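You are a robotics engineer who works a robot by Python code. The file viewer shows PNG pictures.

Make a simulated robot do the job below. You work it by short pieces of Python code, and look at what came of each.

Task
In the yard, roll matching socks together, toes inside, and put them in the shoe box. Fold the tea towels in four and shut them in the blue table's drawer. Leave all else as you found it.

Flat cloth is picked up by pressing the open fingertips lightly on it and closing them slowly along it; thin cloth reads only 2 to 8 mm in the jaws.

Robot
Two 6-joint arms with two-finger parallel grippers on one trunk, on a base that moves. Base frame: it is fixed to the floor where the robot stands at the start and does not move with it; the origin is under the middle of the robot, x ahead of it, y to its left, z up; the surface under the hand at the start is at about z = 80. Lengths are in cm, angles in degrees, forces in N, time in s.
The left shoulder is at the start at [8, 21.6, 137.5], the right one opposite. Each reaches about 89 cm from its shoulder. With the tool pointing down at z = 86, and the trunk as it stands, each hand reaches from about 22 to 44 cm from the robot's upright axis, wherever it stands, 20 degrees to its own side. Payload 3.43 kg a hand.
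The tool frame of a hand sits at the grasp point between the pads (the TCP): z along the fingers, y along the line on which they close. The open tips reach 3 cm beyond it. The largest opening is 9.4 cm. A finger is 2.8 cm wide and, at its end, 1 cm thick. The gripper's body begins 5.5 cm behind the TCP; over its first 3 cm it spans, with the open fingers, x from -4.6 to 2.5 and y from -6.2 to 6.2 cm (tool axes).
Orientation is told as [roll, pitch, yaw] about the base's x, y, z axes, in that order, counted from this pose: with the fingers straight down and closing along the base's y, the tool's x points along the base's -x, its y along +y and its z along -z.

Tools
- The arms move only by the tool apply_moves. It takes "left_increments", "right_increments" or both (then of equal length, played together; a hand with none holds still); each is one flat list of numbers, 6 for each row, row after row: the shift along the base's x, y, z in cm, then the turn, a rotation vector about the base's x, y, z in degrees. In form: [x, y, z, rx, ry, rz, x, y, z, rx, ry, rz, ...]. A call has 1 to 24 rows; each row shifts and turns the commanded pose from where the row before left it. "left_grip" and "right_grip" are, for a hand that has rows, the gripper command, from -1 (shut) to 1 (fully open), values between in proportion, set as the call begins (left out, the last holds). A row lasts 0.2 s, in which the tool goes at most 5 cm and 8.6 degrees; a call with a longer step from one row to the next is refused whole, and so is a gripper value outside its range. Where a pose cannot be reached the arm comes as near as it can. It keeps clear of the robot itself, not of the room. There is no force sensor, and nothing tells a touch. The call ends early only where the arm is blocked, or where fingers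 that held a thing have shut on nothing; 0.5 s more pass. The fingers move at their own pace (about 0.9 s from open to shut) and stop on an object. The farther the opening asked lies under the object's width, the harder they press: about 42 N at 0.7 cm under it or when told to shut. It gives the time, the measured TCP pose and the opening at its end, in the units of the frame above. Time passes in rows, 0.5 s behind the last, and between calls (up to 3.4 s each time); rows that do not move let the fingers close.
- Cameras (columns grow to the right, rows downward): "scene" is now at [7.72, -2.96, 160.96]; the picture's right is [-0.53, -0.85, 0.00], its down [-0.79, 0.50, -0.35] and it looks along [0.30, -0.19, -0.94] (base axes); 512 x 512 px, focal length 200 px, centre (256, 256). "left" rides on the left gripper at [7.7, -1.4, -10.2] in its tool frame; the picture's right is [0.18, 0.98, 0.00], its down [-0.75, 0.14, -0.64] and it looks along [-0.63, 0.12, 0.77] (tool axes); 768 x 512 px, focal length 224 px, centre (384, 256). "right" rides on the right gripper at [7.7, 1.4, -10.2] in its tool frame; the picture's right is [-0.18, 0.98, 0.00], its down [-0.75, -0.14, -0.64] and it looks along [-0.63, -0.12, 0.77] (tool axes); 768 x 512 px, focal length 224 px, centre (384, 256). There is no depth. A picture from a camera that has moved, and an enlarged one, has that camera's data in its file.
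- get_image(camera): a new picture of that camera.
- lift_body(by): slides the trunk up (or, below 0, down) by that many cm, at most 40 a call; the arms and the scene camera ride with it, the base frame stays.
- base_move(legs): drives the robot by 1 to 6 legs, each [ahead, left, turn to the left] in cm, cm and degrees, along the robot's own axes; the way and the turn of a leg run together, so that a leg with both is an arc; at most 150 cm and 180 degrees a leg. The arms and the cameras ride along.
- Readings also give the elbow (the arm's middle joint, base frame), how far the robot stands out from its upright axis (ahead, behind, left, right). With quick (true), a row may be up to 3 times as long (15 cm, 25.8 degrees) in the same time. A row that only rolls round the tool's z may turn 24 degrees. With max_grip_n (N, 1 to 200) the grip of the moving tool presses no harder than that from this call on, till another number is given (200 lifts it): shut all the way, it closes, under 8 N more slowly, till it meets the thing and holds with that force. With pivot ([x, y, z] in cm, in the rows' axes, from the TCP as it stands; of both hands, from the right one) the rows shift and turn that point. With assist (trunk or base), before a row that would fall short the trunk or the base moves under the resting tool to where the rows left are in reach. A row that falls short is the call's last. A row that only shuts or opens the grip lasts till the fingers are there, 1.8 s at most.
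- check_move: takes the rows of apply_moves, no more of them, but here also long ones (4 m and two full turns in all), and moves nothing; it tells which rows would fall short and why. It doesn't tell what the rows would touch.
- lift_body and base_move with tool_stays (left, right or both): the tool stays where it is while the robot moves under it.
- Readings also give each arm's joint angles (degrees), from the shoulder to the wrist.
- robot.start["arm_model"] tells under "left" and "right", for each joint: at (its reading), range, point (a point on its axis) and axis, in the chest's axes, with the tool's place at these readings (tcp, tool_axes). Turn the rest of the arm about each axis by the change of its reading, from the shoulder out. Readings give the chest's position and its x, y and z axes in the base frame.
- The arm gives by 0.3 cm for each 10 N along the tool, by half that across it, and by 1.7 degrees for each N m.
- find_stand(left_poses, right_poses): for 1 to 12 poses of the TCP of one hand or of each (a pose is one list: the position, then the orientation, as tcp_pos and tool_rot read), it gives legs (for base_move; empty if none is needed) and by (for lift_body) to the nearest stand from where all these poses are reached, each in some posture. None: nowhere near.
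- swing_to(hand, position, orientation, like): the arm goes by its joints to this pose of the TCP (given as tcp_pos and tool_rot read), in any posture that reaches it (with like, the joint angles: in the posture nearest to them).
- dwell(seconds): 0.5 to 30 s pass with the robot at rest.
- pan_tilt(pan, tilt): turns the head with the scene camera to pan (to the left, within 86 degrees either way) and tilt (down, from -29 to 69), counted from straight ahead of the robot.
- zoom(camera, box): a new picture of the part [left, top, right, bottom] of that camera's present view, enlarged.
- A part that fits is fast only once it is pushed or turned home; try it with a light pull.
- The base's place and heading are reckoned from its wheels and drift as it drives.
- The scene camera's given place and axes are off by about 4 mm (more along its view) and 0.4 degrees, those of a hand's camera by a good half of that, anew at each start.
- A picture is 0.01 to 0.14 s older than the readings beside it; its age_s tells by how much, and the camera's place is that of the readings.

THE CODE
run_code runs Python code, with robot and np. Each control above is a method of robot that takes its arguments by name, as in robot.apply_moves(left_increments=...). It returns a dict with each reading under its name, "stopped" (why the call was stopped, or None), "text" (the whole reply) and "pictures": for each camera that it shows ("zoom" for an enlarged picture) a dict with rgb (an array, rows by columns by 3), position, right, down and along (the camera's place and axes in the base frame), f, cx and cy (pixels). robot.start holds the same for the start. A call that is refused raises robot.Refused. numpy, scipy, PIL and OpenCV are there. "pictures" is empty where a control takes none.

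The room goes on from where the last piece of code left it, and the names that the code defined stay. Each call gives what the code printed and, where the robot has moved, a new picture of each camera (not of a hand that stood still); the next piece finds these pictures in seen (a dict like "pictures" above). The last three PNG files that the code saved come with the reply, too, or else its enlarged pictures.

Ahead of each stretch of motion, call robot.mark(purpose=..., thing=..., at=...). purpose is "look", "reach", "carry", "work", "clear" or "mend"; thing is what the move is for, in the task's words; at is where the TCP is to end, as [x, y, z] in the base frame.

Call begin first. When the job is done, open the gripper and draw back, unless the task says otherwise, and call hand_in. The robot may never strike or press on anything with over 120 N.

Request:
begin()

```text
The code runs in /workdir/runs/start0.
time: 0.0
left_tcp_pos: [45.82, -5.17, 90.08]
left_tool_rot: [0.0, 0.0, 0.0]
left_finger_gap: 9.39
left_joint angles: [-35.3, 18.4, 0.0, 89.7, 0.0, -107.9, 35.3]
left_elbow: [20.2, 12.9, 104.3]
right_tcp_pos: [43.21, -40.96, 91.42]
right_tool_rot: [0.0, 0.0, 0.0]
right_finger_gap: 9.39
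right_joint angles: [28.9, 9.6, 0.0, 104.4, 0.0, -114.0, -28.9]
right_elbow: [16.5, -26.2, 102.4]
trunk travel left (down, up): [-70.7, 13.3]
robot x, y, heading: [-0.26, -0.31, 0.1]
stands out: [51.0, 33.0, 31.0, 47.0]
chest position: [0.03, -0.01, 137.53]
chest axes: [[1.0, 0.0, -0.0002], [0.0, 1.0, 0.0001], [0.0002, -0.0001, 1.0]]
head pan, tilt: [-32.2, 69.5]
at 0 s; pictures: scene, right, left
```

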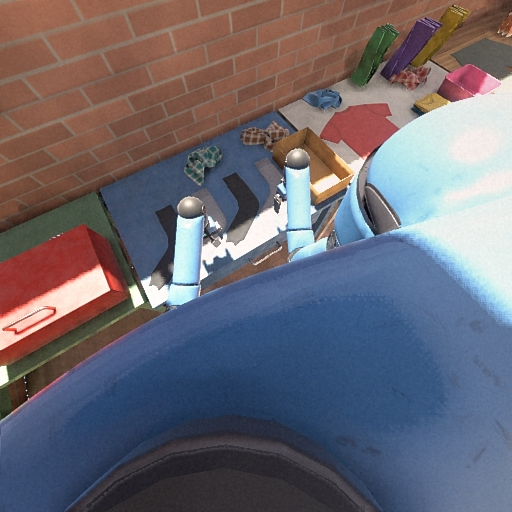

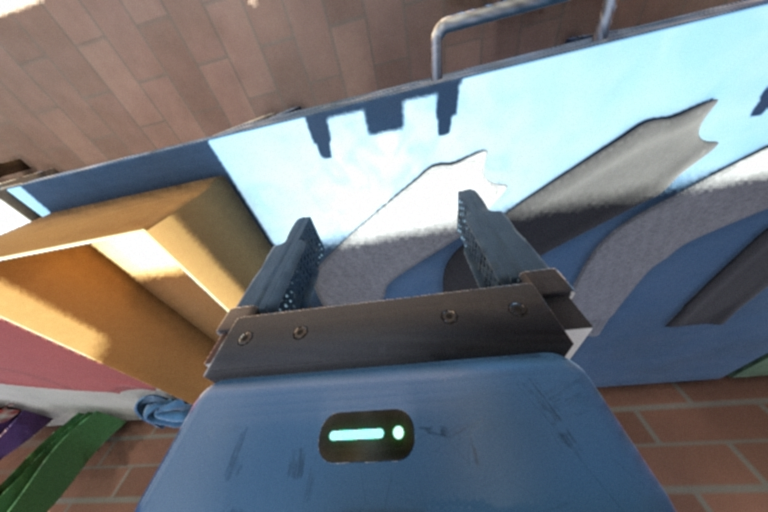

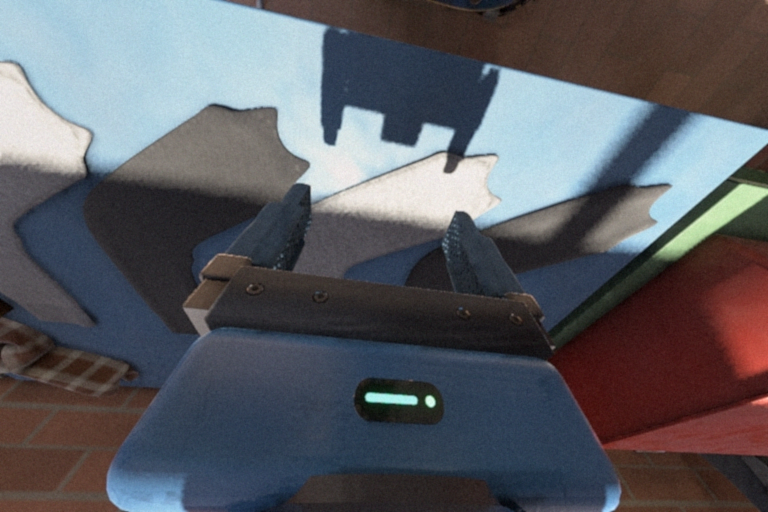

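```python
import json
print({k:(v if k not in('pictures','text') else '...') for k,v in robot.start.items()})
for k,v in robot.start['pictures'].items(): print(k,{a:b for a,b in v.items() if a!='rgb'})
z=robot.zoom(camera='scene',box=[90,90,370,320])
z2=robot.zoom(camera='scene',box=[270,0,512,200])
```

```text
{'stopped': None, 'text': '...', 'time': 0.0, 'left_tcp_pos': [45.82, -5.17, 90.08], 'left_tool_rot': [0.0, 0.0, 0.0], 'left_finger_gap': 9.39, 'left_joint angles': [-35.3, 18.4, 0.0, 89.7, 0.0, -107.9, 35.3], 'left_elbow': [20.2, 12.9, 104.3], 'right_tcp_pos': [43.21, -40.96, 91.42], 'right_tool_rot': [0.0, 0.0, 0.0], 'right_finger_gap': 9.39, 'right_joint angles': [28.9, 9.6, 0.0, 104.4, 0.0, -114.0, -28.9], 'right_elbow': [16.5, -26.2, 102.4], 'trunk travel left (down, up)': [-70.7, 13.3], 'robot x, y, heading': [-0.26, -0.31, 0.1], 'stands out': [51.0, 33.0, 31.0, 47.0], 'chest position': [0.03, -0.01, 137.53], 'chest axes': [[1.0, 0.0, -0.0002], [0.0, 1.0, 0.0001], [0.0002, -0.0001, 1.0]], 'head pan, tilt': [-32.2, 69.5], 'pictures': '...', 'arm_model': {'left': {'at': [-35.25, 18.35, 0.0, 89.66, 0.01, -107.93, 35.3], 'range': [[-107.0, 107.0], [-66.0, 124.0], [0.0, 0.0], [2.0, 147.0], [-164.0, 164.0], [-115.0, 115.0], [-172.0, 172.0]], 'point': [[7.97, 21.58, 10.21], [7.97, 21.58, 0.02], [10.77, 19.6, -10.3], [20.17, 12.96, -33.21], [28.99, 6.72, -33.59], [45.76, -5.13, -26.91], [45.77, -5.14, -33.91]], 'axis': [[-0.0002, 0.0001, 1.0], [-0.5772, -0.8166, 0.0], [0.0, 0.0, 0.0], [-0.5772, -0.8166, 0.0], [-0.7765, 0.5489, -0.3094], [-0.5773, -0.8166, 0.0002], [-0.0012, 0.0011, 1.0]], 'slides': [False, False, False, False, False, False, False], 'tcp': [45.79, -5.15, -47.41], 'tool_axes': [[-1.0, -0.0007, -0.0012], [-0.0007, 1.0, -0.0011], [0.0012, -0.0011, -1.0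]]}, 'right': {'at': [28.85, 9.57, 0.0, 104.42, 0.0, -114.01, -28.85], 'range': [[-107.0, 107.0], [-66.0, 124.0], [0.0, 0.0], [2.0, 147.0], [-164.0, 164.0], [-115.0, 115.0], [-172.0, 172.0]], 'point': [[7.97, -21.55, 10.21], [7.97, -21.55, 0.02], [9.56, -22.42, -10.7], [16.45, -26.22, -35.1], [25.9, -31.43, -34.35], [43.18, -40.95, -25.56], [43.18, -40.95, -32.56]], 'axis': [[0.0002, -0.0001, -1.0], [-0.4825, -0.8759, 0.0], [0.0, 0.0, 0.0], [-0.4825, -0.8759, 0.0], [0.8002, -0.4408, 0.4067], [-0.4825, -0.8759, 0.0], [-0.0002, 0.0001, -1.0]], 'slides': [False, False, False, False, False, False, False], 'tcp': [43.18, -40.94, -46.06], 'tool_axes': [[-1.0, 0.0, 0.0002], [0.0, 1.0, 0.0001], [-0.0002, 0.0001, -1.0]]}}}
scene {'position': array([  7.72,  -2.96, 160.96]), 'right': array([-0.5322, -0.8466,  0.    ]), 'down': array([-0.7932,  0.4986, -0.3496]), 'along': array([ 0.2959, -0.186 , -0.9369]), 'f': 200.1, 'cx': 256.0, 'cy': 256.0, 'age_s': 0.022}
right {'position': array([ 35.62, -39.51, 101.57]), 'right': array([ 0.185 ,  0.9827, -0.0021]), 'down': array([ 0.7548, -0.1407,  0.6407]), 'along': array([ 0.6293, -0.1202, -0.7678]), 'f': 223.7, 'cx': 384.0, 'cy': 256.0, 'age_s': 0.033}
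left {'position': array([ 38.14,  -6.58, 100.17]), 'right': array([-0.184 ,  0.9829, -0.0026]), 'down': array([0.7541, 0.1428, 0.6411]), 'along': array([ 0.6305,  0.116 , -0.7675]), 'f': 223.7, 'cx': 384.0, 'cy': 256.0, 'age_s': 0.014}
at 0 s; pictures: 002_zoom.png, 003_zoom.png
```

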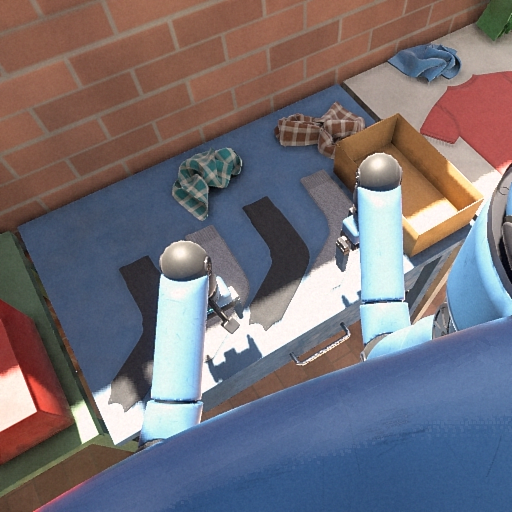

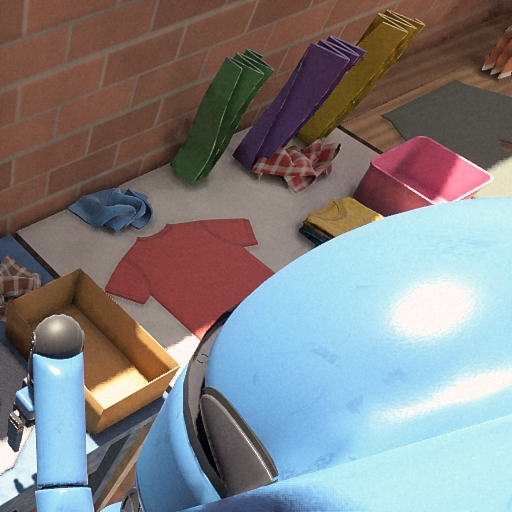

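```python
from PIL import Image
import cv2
def save(pic,name,scale=1):
    a=pic['rgb'] if isinstance(pic,dict) else pic
    im=Image.fromarray(np.asarray(a).astype(np.uint8))
    if scale!=1: im=im.resize((int(im.width*scale),int(im.height*scale)),Image.LANCZOS)
    im.save(name)
def ray(p,u,v):
    d=np.array(p['along'])+np.array(p['right'])*(u-p['cx'])/p['f']+np.array(p['down'])*(v-p['cy'])/p['f']
    return d/np.linalg.norm(d)
def hit(p,u,v,z=80):
    d=ray(p,u,v);o=np.array(p['position']);return o+d*(z-o[2])/d[2]
def proj(p,X):
    d=np.array(X,float)-np.array(p['position']);w=d@p['along']
    return np.array([p['cx']+p['f']*(d@p['right'])/w,p['cy']+p['f']*(d@p['down'])/w])
def tri(obs):
    A=np.zeros((3,3));b=np.zeros(3)
    for p,u,v in obs:
        d=ray(p,u,v);M=np.eye(3)-np.outer(d,d);A+=M;b+=M@np.array(p['position'])
    X=np.linalg.solve(A,b)
    return X,[round(float(np.linalg.norm(np.cross(X-np.array(p['position']),ray(p,u,v)))),2) for p,u,v in obs]
S0=robot.start['pictures']
Z0=z['pictures']['zoom'];Z1=z2['pictures']['zoom']
print({a:b for a,b in Z0.items() if a!='rgb'})
robot.mark(purpose='look',thing='the yard')
r=robot.pan_tilt(pan=-65,tilt=35)
print(r['text'])
A1=robot.get_image(camera='scene')['pictures']['scene'];save(A1,'a1.png',2)
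```

```text
{'position': array([  7.72,  -2.96, 160.96]), 'right': array([-0.5322, -0.8466,  0.    ]), 'down': array([-0.7932,  0.4986, -0.3496]), 'along': array([ 0.2959, -0.186 , -0.9369]), 'f': 365.9, 'cx': 303.5, 'cy': 349.3, 'age_s': 0.022}
time: 1.4
left_tcp_pos: [45.82, -5.18, 90.08]
left_tool_rot: [0.0, 0.0, 0.0]
left_finger_gap: 9.39
left_joint angles: [-35.3, 18.4, 0.0, 89.7, 0.0, -107.9, 35.3]
left_elbow: [20.2, 12.9, 104.3]
right_tcp_pos: [43.21, -40.97, 91.42]
right_tool_rot: [0.0, 0.0, 0.0]
right_finger_gap: 9.39
right_joint angles: [28.9, 9.6, 0.0, 104.4, 0.0, -114.0, -28.9]
right_elbow: [16.5, -26.2, 102.4]
trunk travel left (down, up): [-70.7, 13.3]
robot x, y, heading: [-0.26, -0.31, 0.1]
stands out: [51.0, 33.0, 31.0, 47.0]
chest position: [0.02, -0.02, 137.53]
chest axes: [[1.0, 0.0, -0.0002], [0.0, 1.0, 0.0002], [0.0002, -0.0002, 1.0]]
head pan, tilt: [-65.0, 35.0]
at 1 s; pictures: scene, a1.png
```

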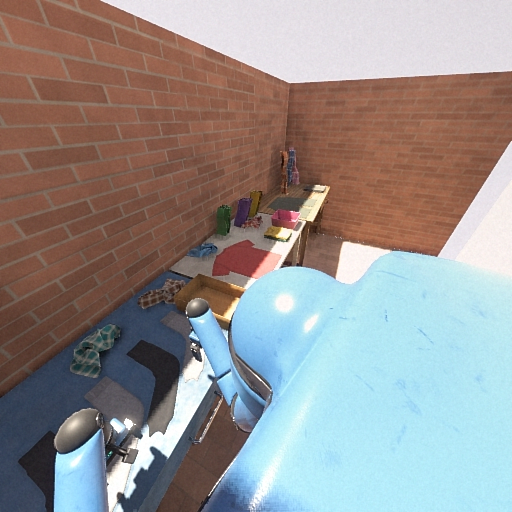

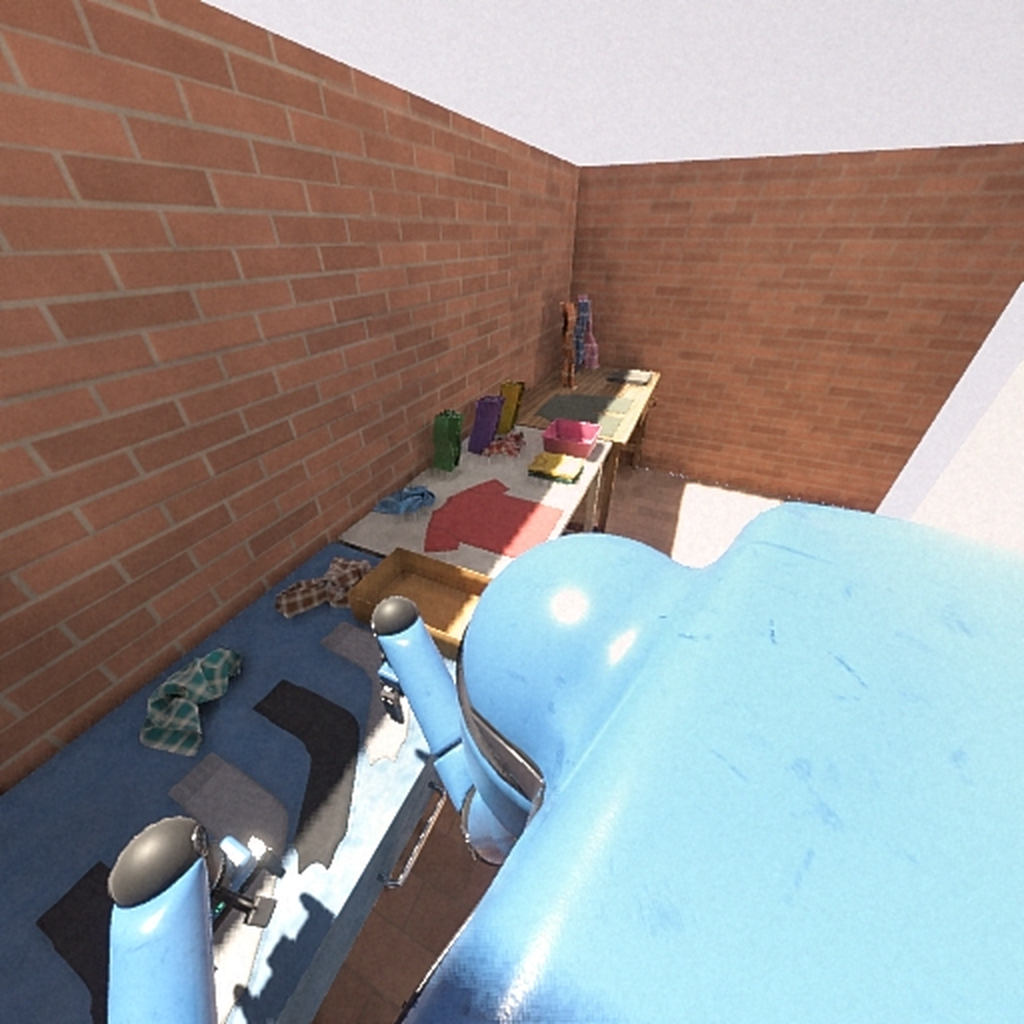

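```python
def zm(box,name,cam='scene',s=1.6):
    p=robot.zoom(camera=cam,box=box)['pictures']['zoom'];save(p,name,s);return p
B1=zm([205,190,305,290],'b1.png',s=2)
B2=zm([255,135,345,225],'b2.png',s=2)
B3=zm([130,225,230,325],'b3.png',s=2)
```

```text
at 1 s; pictures: b1.png, b2.png, b3.png
```

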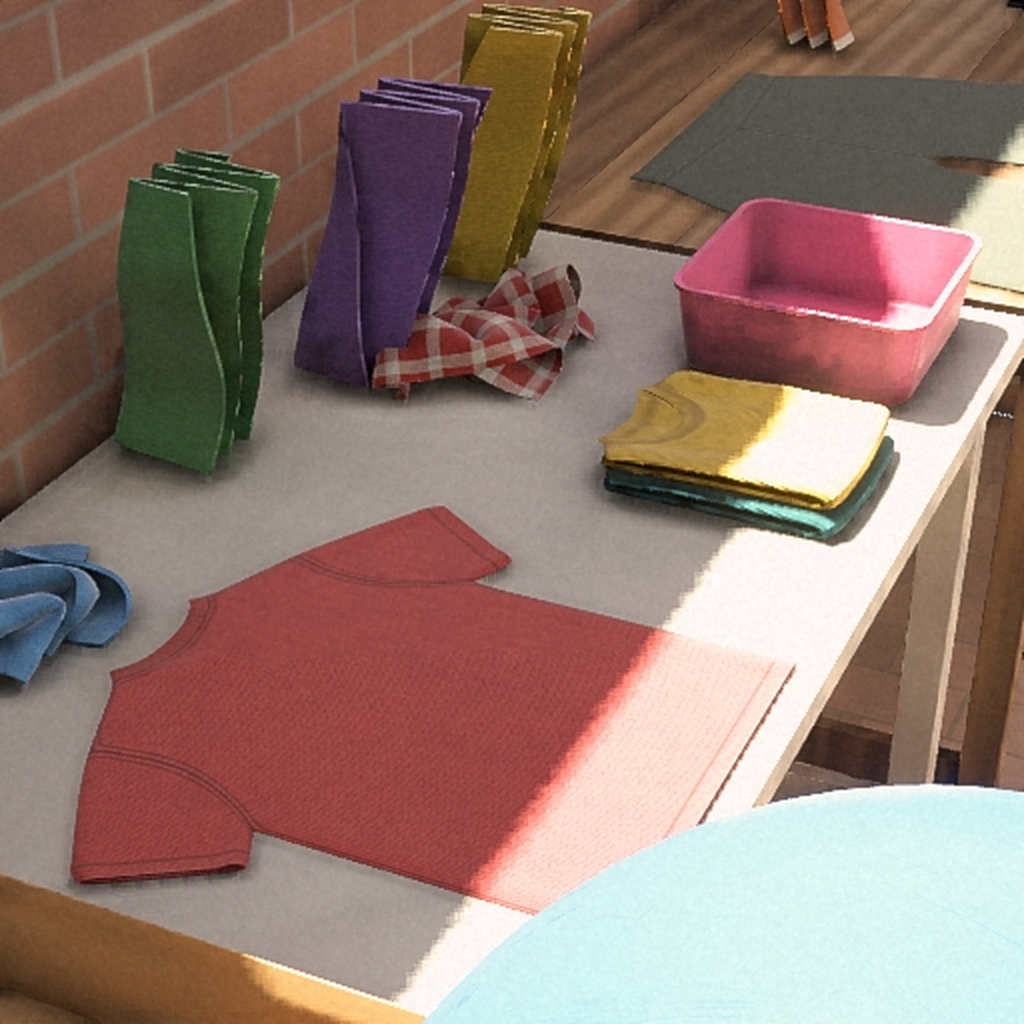

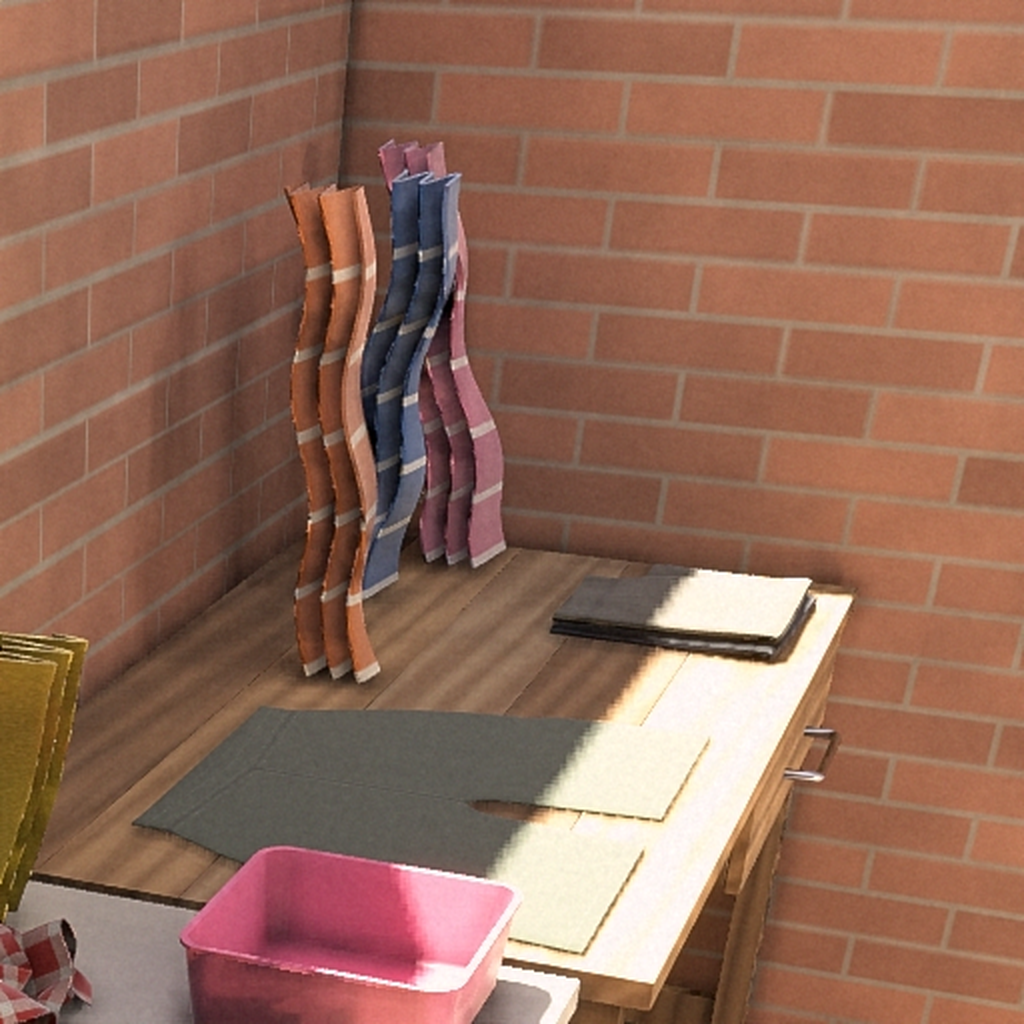

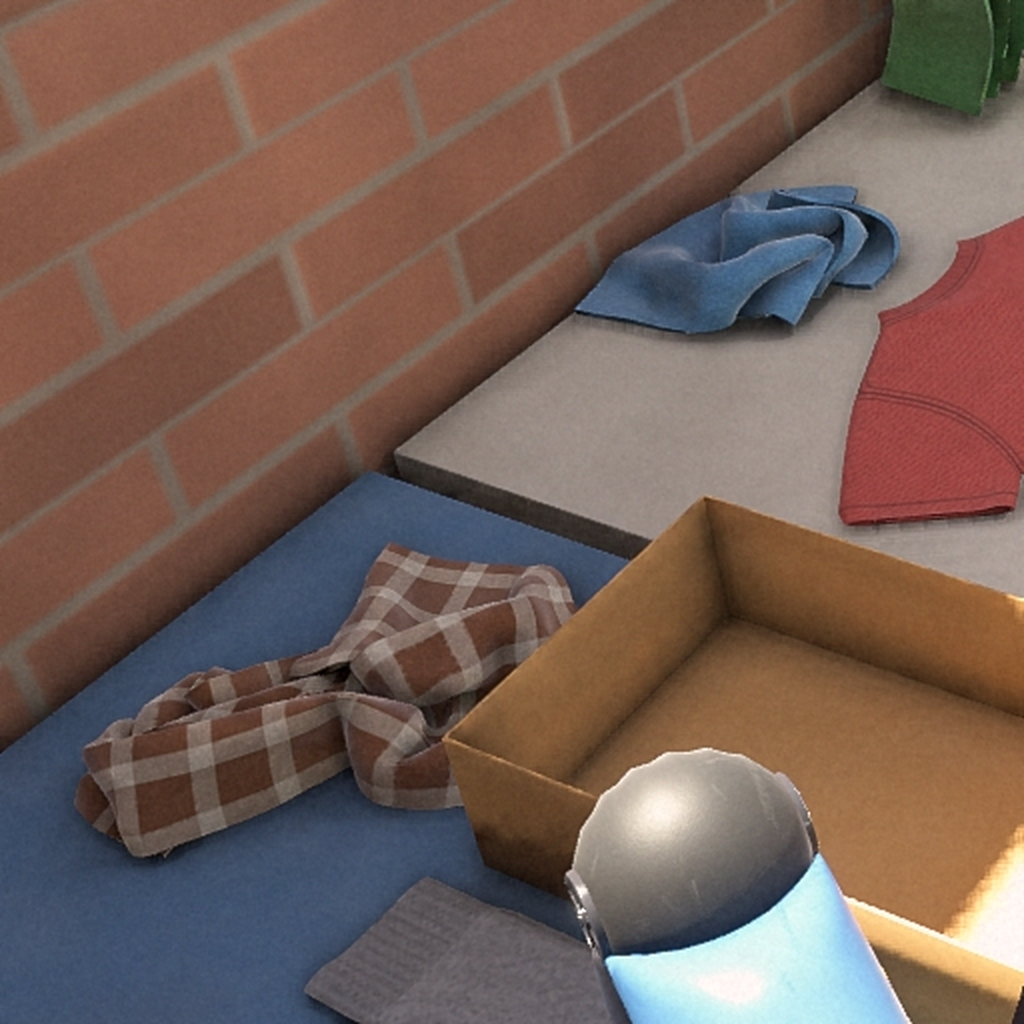

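```python
r=robot.pan_tilt(pan=70,tilt=30)
A2=robot.get_image(camera='scene')['pictures']['scene'];save(A2,'a2.png',2)
```

```text
at 4 s; pictures: scene, a2.png
```

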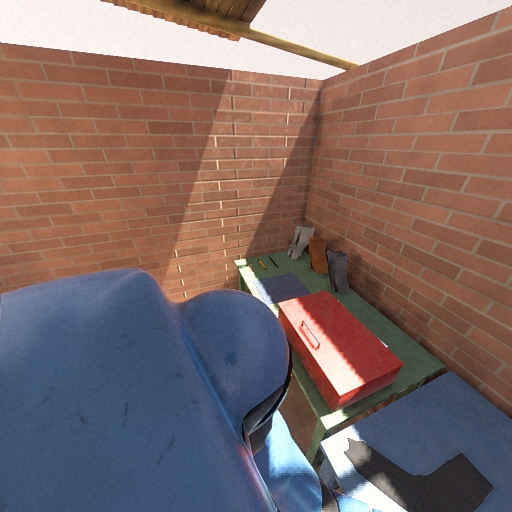

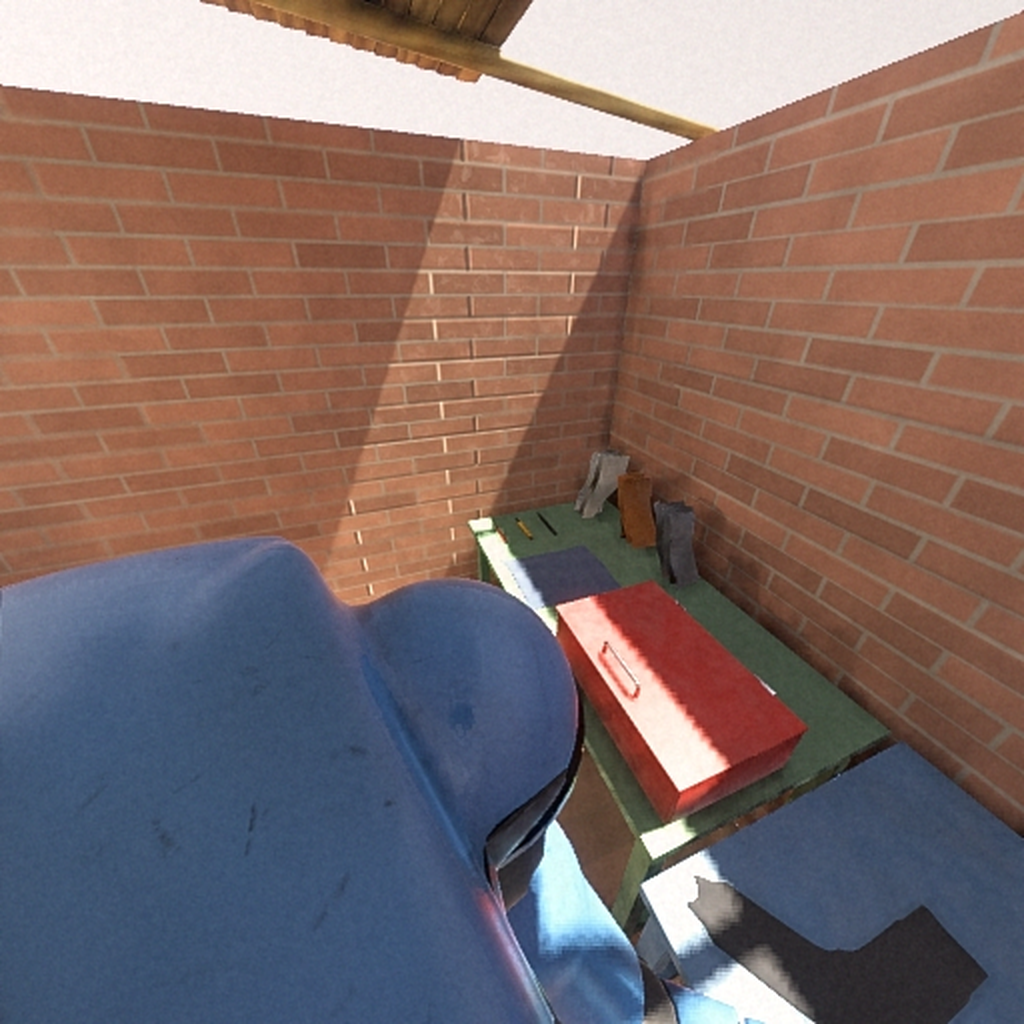

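```python
B4=zm([235,205,365,335],'b4.png',s=2)
r=robot.pan_tilt(pan=-18,tilt=52)
A3=robot.get_image(camera='scene')['pictures']['scene'];save(A3,'a3.png',2)
```

```text
at 6 s; pictures: scene, b4.png, a3.png
```

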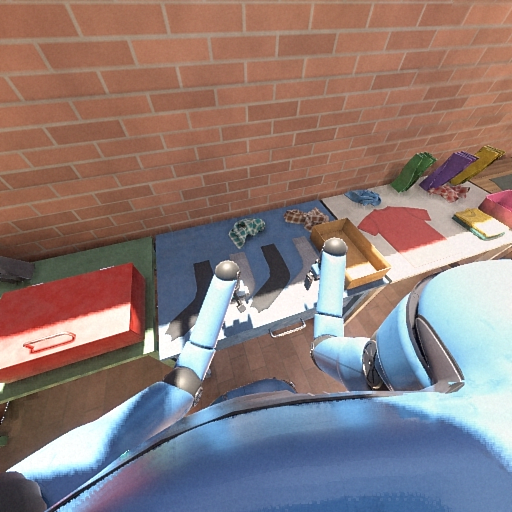

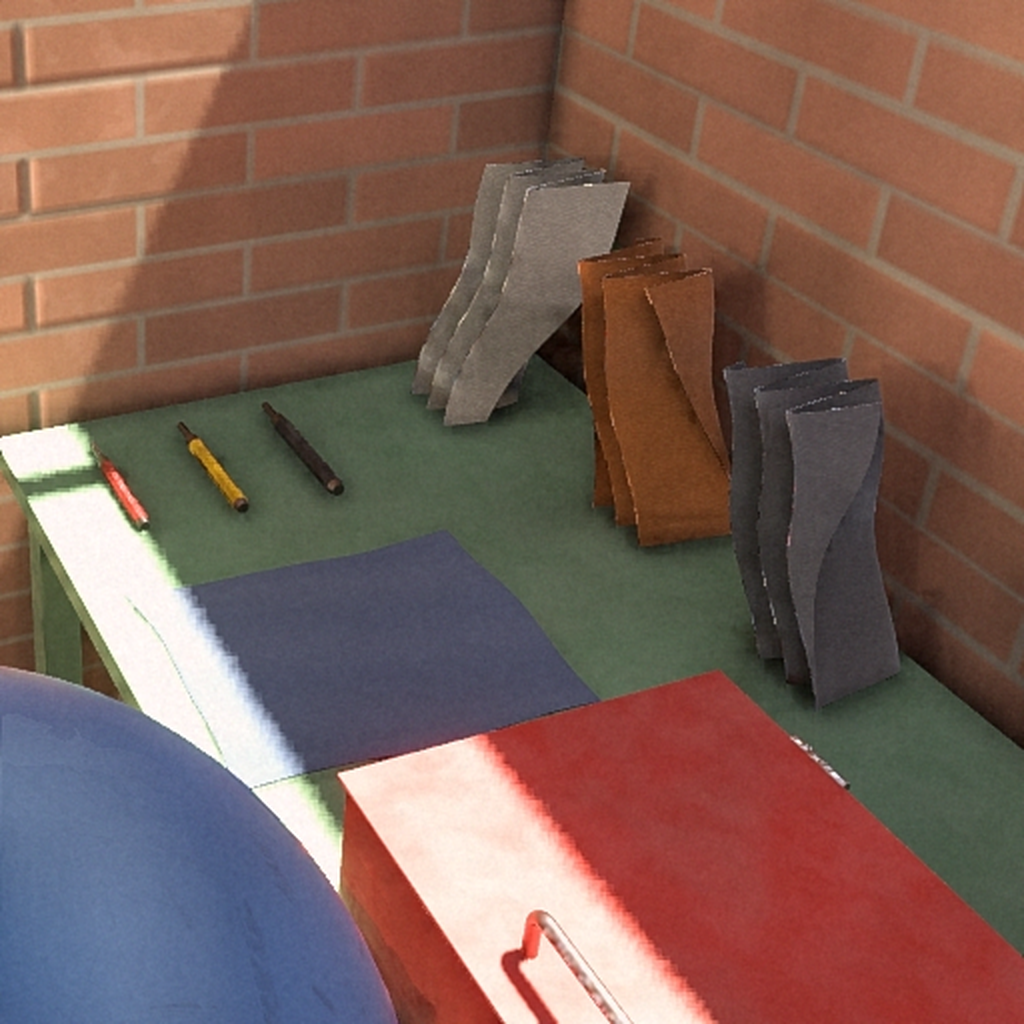

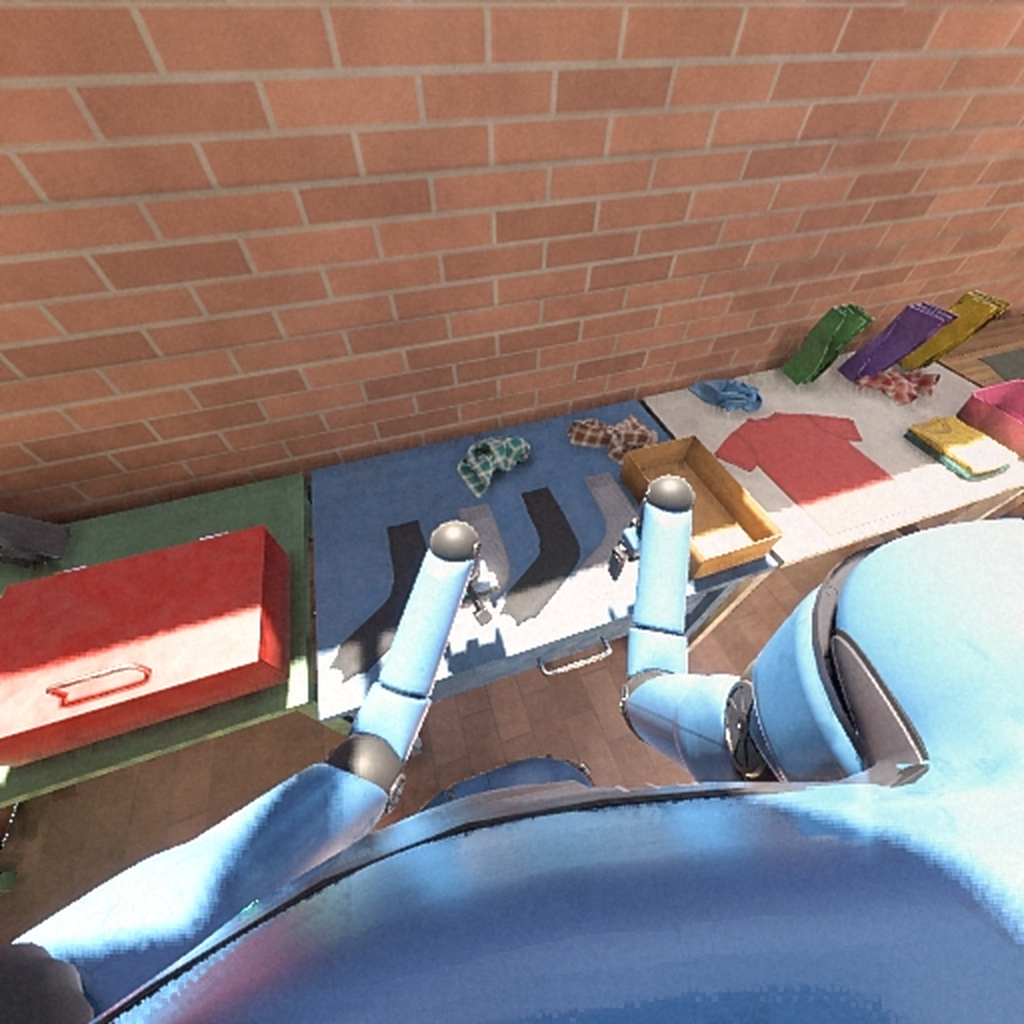

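```python
def ortho(pics,x0,x1,y0,y1,z=80,s=10,name=None,grid=10,gam=1.0,marks=()):
    # image: up = +x, left = +y
    if isinstance(pics,dict): pics=[pics]
    H=int((x1-x0)*s);W=int((y1-y0)*s)
    X=x1-(np.arange(H)+.5)/s;Y=y1-(np.arange(W)+.5)/s
    XX,YY=np.meshgrid(X,Y,indexing='ij')
    out=np.zeros((H,W,3),np.uint8)
    for p in pics:
        d=np.stack([XX,YY,np.full_like(XX,z)],-1)-np.array(p['position'])
        w=d@np.array(p['along']);u=p['cx']+p['f']*(d@np.array(p['right']))/w;v=p['cy']+p['f']*(d@np.array(p['down']))/w
        a=np.asarray(p['rgb']).astype(np.uint8)
        m=(w>0)&(u>1)&(v>1)&(u<a.shape[1]-1)&(v<a.shape[0]-1)
        im=cv2.remap(a,(u-.5).astype(np.float32),(v-.5).astype(np.float32),cv2.INTER_CUBIC)
        out[m]=im[m]
    if gam!=1: out=(255*(out/255.)**gam).astype(np.uint8)
    out=np.ascontiguousarray(out)
    if grid:
        ov=out.copy()
        for x in np.arange(np.ceil(x0/grid)*grid,x1+.01,grid):
            r=int((x1-x)*s);cv2.line(ov,(0,r),(W,r),(255,255,0),1)
        for y in np.arange(np.ceil(y0/grid)*grid,y1+.01,grid):
            c=int((y1-y)*s);cv2.line(ov,(c,0),(c,H),(255,255,0),1)
        out=cv2.addWeighted(ov,.35,out,.65,0)
        for x in np.arange(np.ceil(x0/grid)*grid,x1+.01,grid):
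            r=int((x1-x)*s);cv2.putText(out,'%g'%x,(2,r-2),0,.45,(255,255,0),1,cv2.LINE_AA)
        for y in np.arange(np.ceil(y0/grid)*grid,y1+.01,grid):
            c=int((y1-y)*s);cv2.putText(out,'%g'%y,(c+2,12),0,.45,(255,255,0),1,cv2.LINE_AA)
    for m in marks:
        cv2.circle(out,(int((y1-m[1])*s),int((x1-m[0])*s)),4,(255,0,255),-1)
    if name: Image.fromarray(out).save(name)
    return out
def Z(box,cam='scene'): return robot.zoom(camera=cam,box=[int(b) for b in box])['pictures']['zoom']
C1=Z([145,215,285,365]);C2=Z([255,190,400,345])
ortho([A3,C1,C2],20,100,-85,35,s=11,name='o1.png',gam=.75);
save(C1,'c1.png',2);save(C2,'c2.png',2)
```

```text
at 6 s; pictures: o1.png, c1.png, c2.png
```

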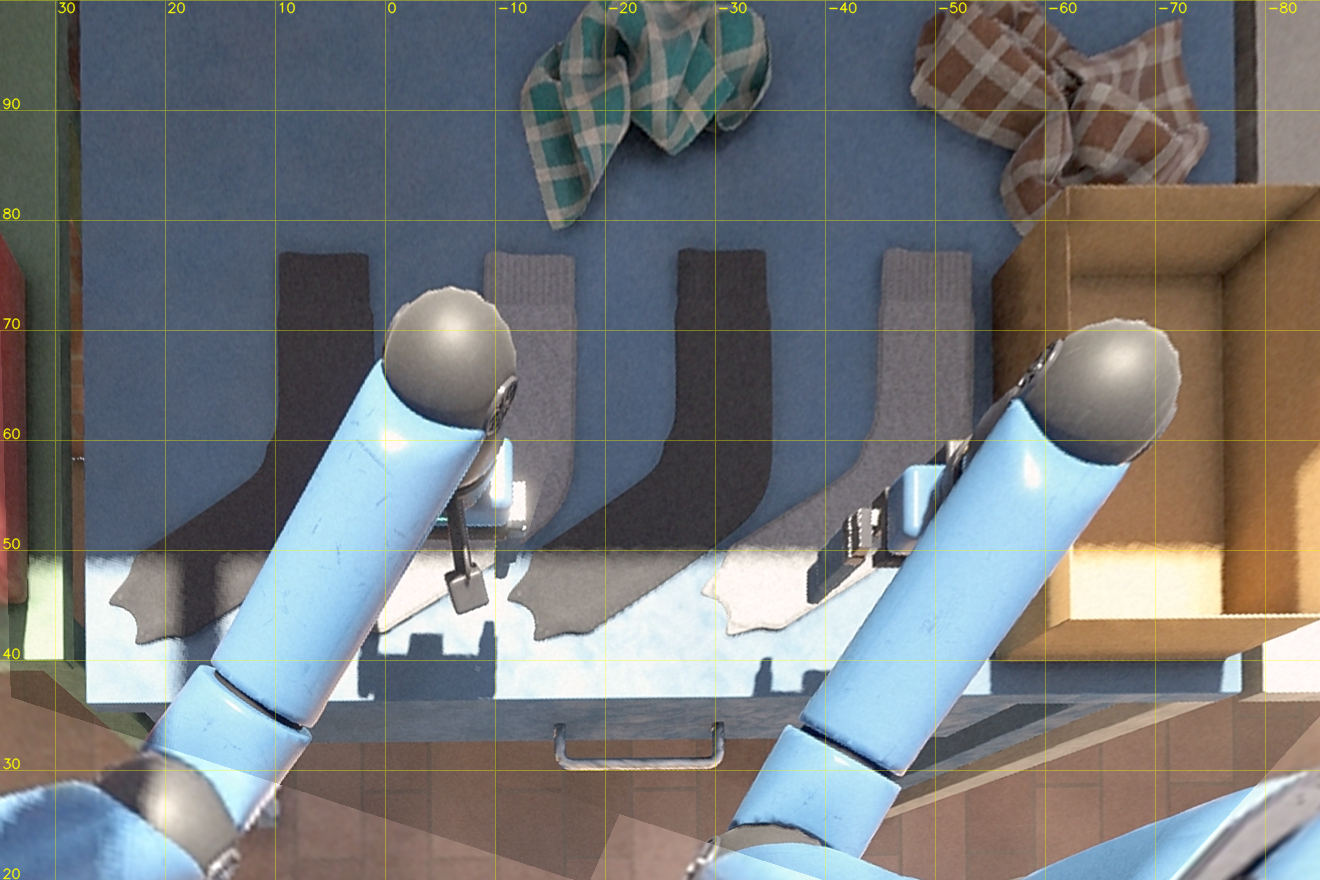

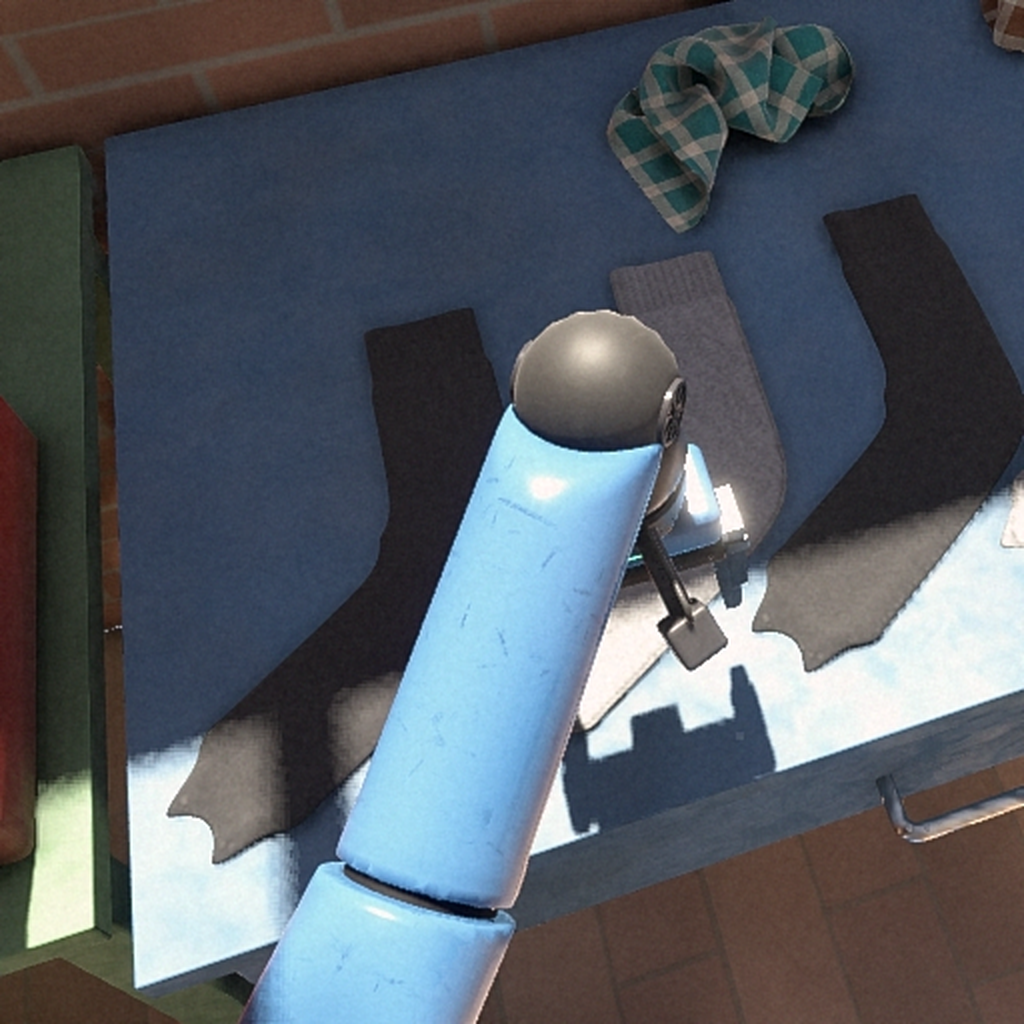

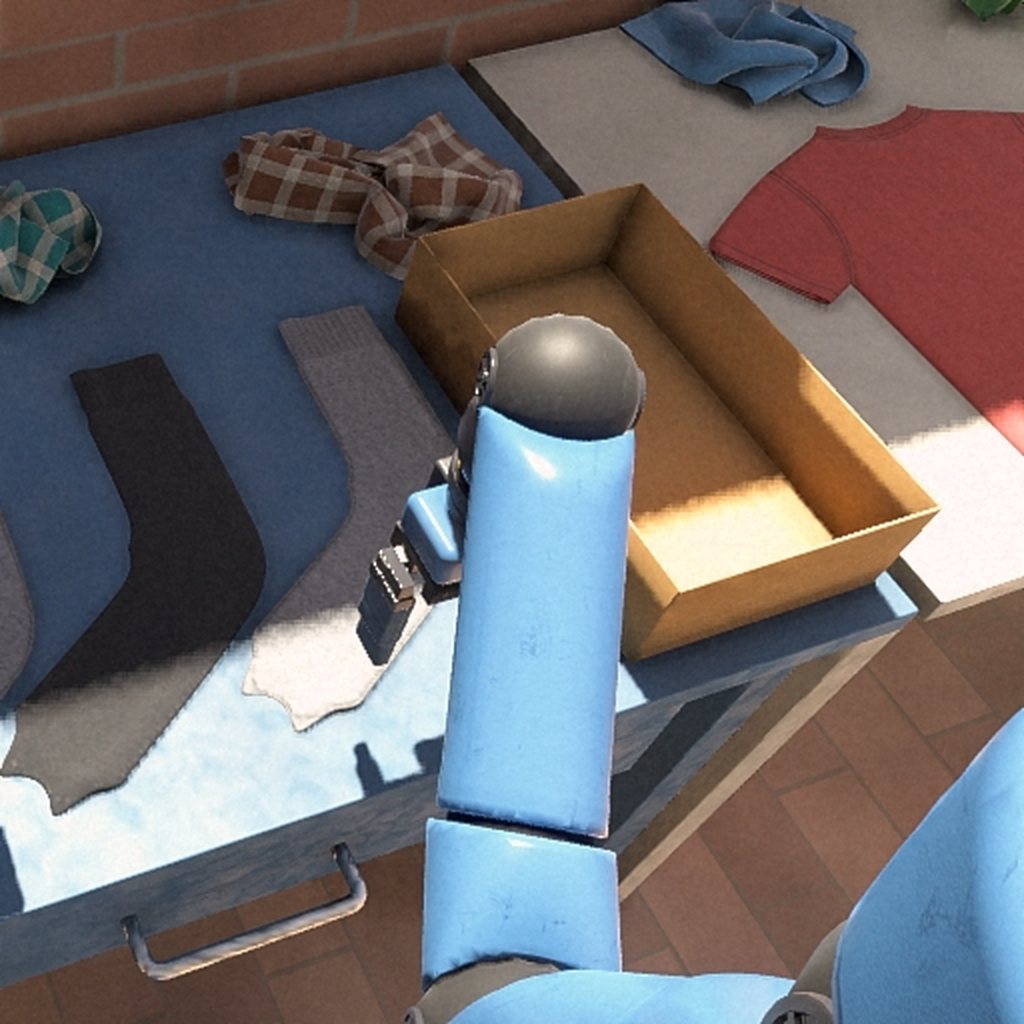

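```python
import time
HL=robot.get_image(camera='left')['pictures']['left'];HR=robot.get_image(camera='right')['pictures']['right']
for nm,P in dict(A=(68,6),B=(66,-14),C=(68,-31),D=(68,-49)).items():
    p=C1 if nm in 'ABC' else C2
    u,v=proj(p,[P[0],P[1],80]).astype(int);print(nm,p['rgb'][v-6:v+6,u-6:u+6].reshape(-1,3).mean(0).round(1))
a=ortho([HL],34,70,-50,30,s=14,gam=.8,grid=5)
b=ortho([HR],34,70,-60,20,s=14,gam=.8,grid=5)
Image.fromarray(np.vstack([a,b])).save('o2.png')
T1=Z([222,205,272,255]);T2=Z([280,192,332,244])
save(np.hstack([T1['rgb'],T2['rgb']]),'t.png',1.3)
L1=Z([150,60,350,260],'left');save(L1,'l1.png',1.5)
```

```text
A [36.4 33.5 37.4]
B [88.2 84.  91.5]
C [37.1 34.3 37.8]
D [86.2 80.8 84.8]
at 6 s; pictures: o2.png, t.png, l1.png
```

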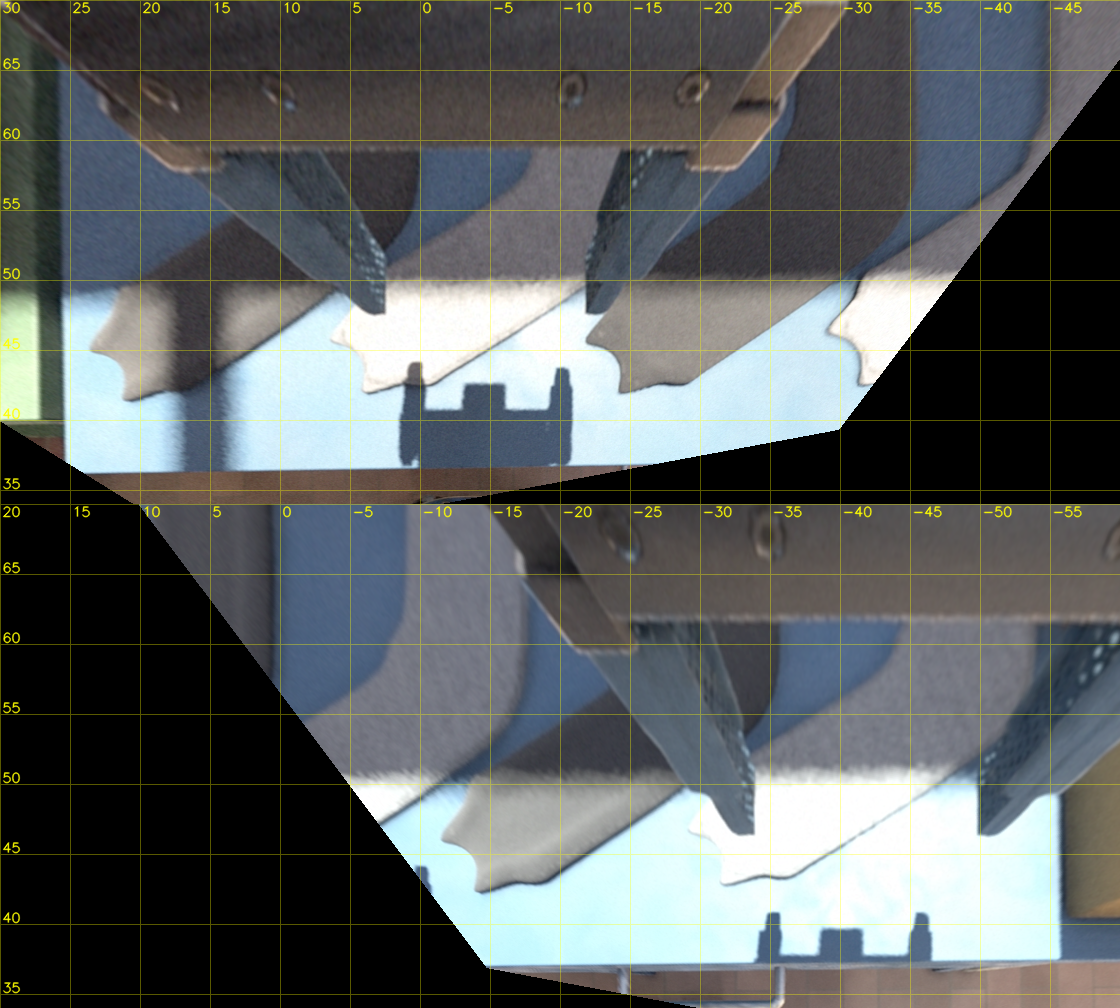

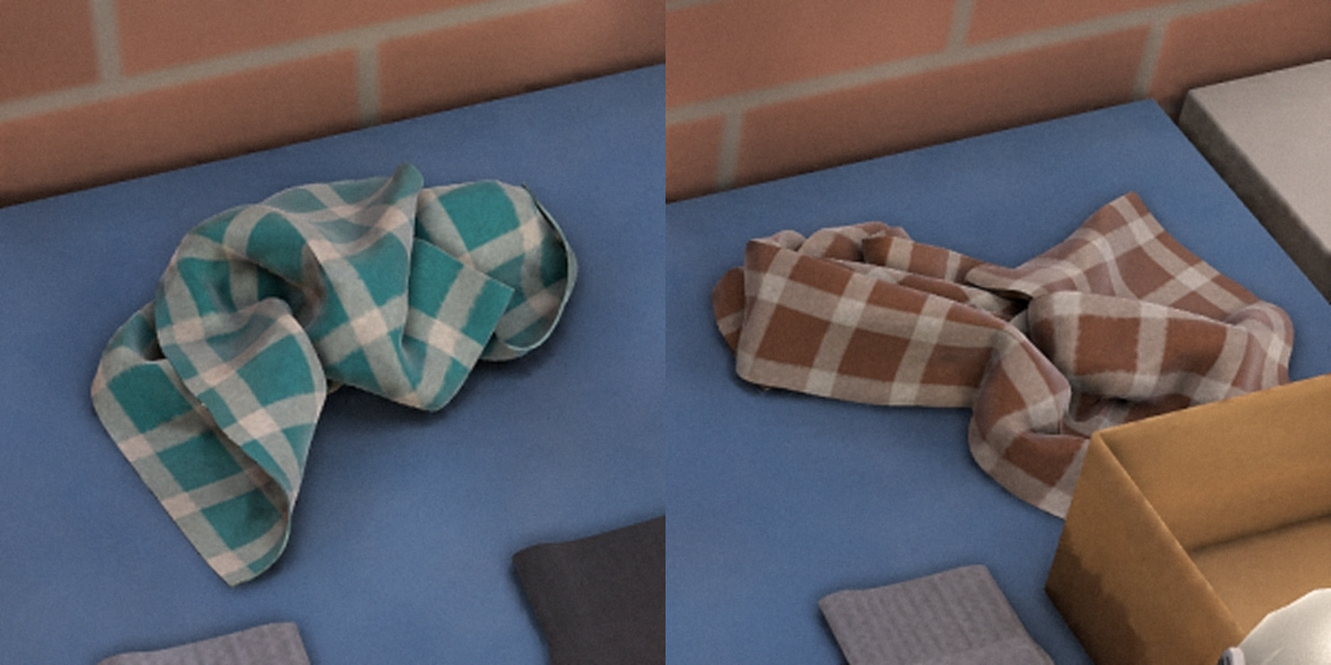

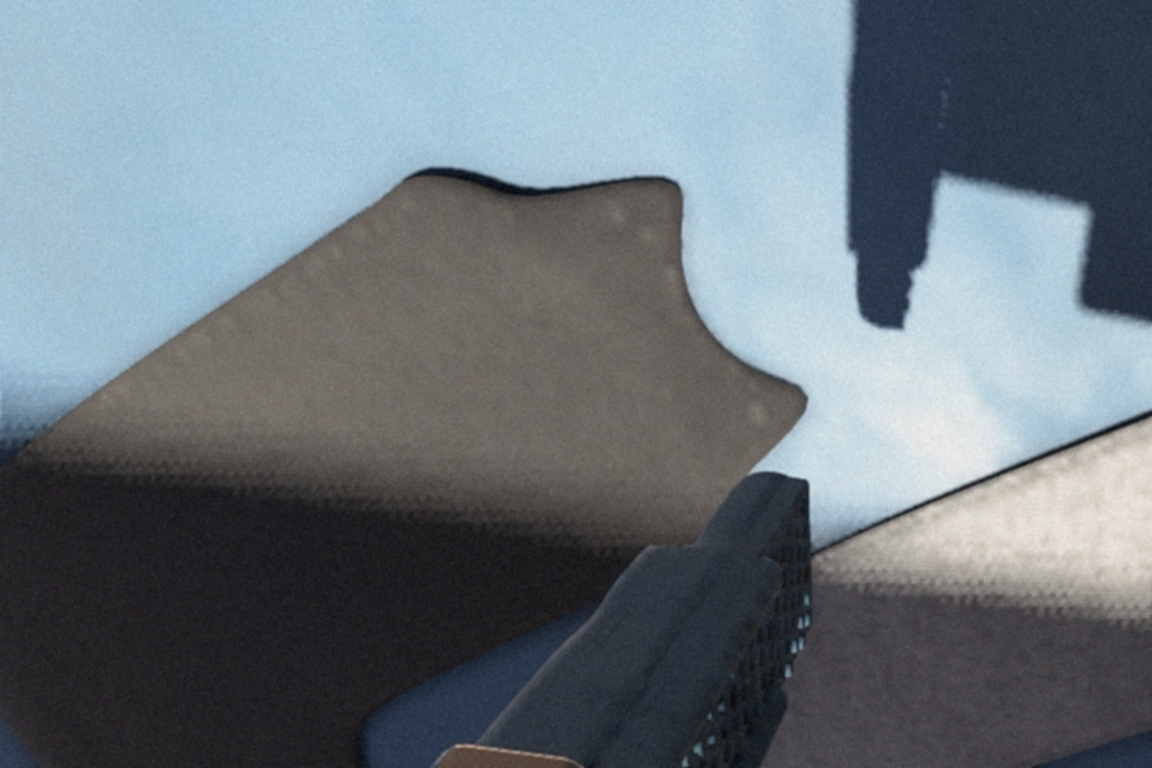

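```python
from scipy.spatial.transform import Rotation as Rot, Slerp
from scipy.optimize import least_squares
R0=np.diag([-1.,1,-1])
def rpy2R(r): return Rot.from_euler('xyz',r,degrees=True).as_matrix()@R0
def R2rpy(R): return Rot.from_matrix(R@R0.T).as_euler('xyz',degrees=True)
def rv(axis,deg):
    a=np.array(axis,float);return Rot.from_rotvec(a/np.linalg.norm(a)*np.radians(deg)).as_matrix()
AM=robot.start['arm_model']
IDX=[0,1,3,4,5,6]
def _rod(a,t):
    K=np.array([[0,-a[2],a[1]],[a[2],0,-a[0]],[-a[1],a[0],0]]);return np.eye(3)+np.sin(t)*K+(1-np.cos(t))*K@K
MOD={}
for h in('left','right'):
    m=AM[h];MOD[h]=dict(at=np.array(m['at'])[IDX],rng=np.array(m['range'])[IDX],pt=np.array(m['point'])[IDX],ax=np.array([np.array(m['axis'][i])/np.linalg.norm(m['axis'][i]) for i in IDX]),tcp=np.array(m['tcp']),R=np.array(m['tool_axes']).T)
def fk(h,q,full=False):
    m=MOD[h];R=np.eye(3);t=np.zeros(3);P=[];A=[]
    for i in range(6):
        P.append(R@m['pt'][i]+t);A.append(R@m['ax'][i])
        Ri=_rod(m['ax'][i],np.radians(q[i]-m['at'][i]));ti=m['pt'][i]-Ri@m['pt'][i]
        t=R@ti+t;R=R@Ri
    p=R@m['tcp']+t;Rt=R@m['R']
    return (p,Rt,np.array(P),np.array(A)) if full else (p,Rt)
def ik(h,p,R,q0,it=60):
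    m=MOD[h];q=np.array(q0,float)
    for k in range(it):
        pp,RR,P,A=fk(h,q,True)
        e=np.r_[p-pp,20*Rot.from_matrix(R@RR.T).as_rotvec()]
        if np.linalg.norm(e)<.02:break
        J=np.vstack([np.cross(A,pp-P).T,20*A.T])
        dq=np.degrees(J.T@np.linalg.solve(J@J.T+.5*np.eye(6),e))
        dq*=min(1,15/max(1e-6,abs(dq).max()))
        q=np.clip(q+dq,m['rng'][:,0],m['rng'][:,1])
    return q,float(np.linalg.norm(e))
ST=dict(robot.start)
def upd(r):
    global ST
    for k,v in r.items():
        if k not in('pictures',): ST[k]=v
    return r
def pos(h): return np.array(ST[h+'_tcp_pos'],float)
def rot(h): return rpy2R(ST[h+'_tool_rot'])
def jq(h): return np.array(ST[h+'_joint angles'],float)[IDX]
def chest(): return np.array(ST['chest position'],float),np.array(ST['chest axes'],float).T
def toC(p,R,ch=None):
    c,A=ch if ch is not None else chest();return A.T@(np.array(p,float)-c),A.T@R
def CH(x,y,z,hd=0): return np.array([x,y,z],float),rv([0,0,1],hd)
def margin(h,q):
    r=MOD[h]['rng'];return np.minimum(q-r[:,0],r[:,1]-q)
# reach table: TCP at z=83, straight ahead of the shoulder
for cz in (150,137.5,130,122,115):
  for tilt in (0,20,40):
    ok=[]
    for d in range(15,95,1):
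        p,R=toC([8+d,21.6,83],rv([0,1,0],-tilt)@R0,CH(0,0,cz))
        q,e=ik('left',p,R,[0,20,80,0,-100,0],30)
        if e<.1: ok.append(d)
    print(cz,tilt,(min(ok),max(ok)) if ok else None)
for u,v in [(265,378),(215,402),(295,385)]: print([hit(A3,u,v,z).round(1) for z in (10,25,40)])
print(robot.check_move(right_increments=[29,10,-8,0,0,0])['text'])
```

```text
150 0 (15, 50)
150 20 (15, 56)
150 40 (15, 58)
137.5 0 (15, 59)
137.5 20 (15, 65)
137.5 40 (15, 69)
130 0 (15, 63)
130 20 (15, 69)
130 40 (15, 74)
122 0 (53, 65)
122 20 (25, 72)
122 40 (27, 77)
115 0 (60, 67)
115 20 (49, 74)
115 40 (35, 79)
[array([ 25.3, -13.5,  10. ]), array([ 23.8, -12.4,  25. ]), array([ 22.4, -11.3,  40. ])]
[array([22.8, 20.2, 10. ]), array([21.6, 18. , 25. ]), array([20.4, 15.8, 40. ])]
[array([ 15.7, -30.6,  10. ]), array([ 15.2, -27.8,  25. ]), array([ 14.6, -25. ,  40. ])]
right hand would fall short: row 1 (row 1: the arm is stretched; short by 5.4 cm and 0.0 degrees; the last pose is in reach with the trunk moved by -15.0 cm; with assist the robot looks for a place from which the rows are in reach)
at 6 s; pictures: scene
```

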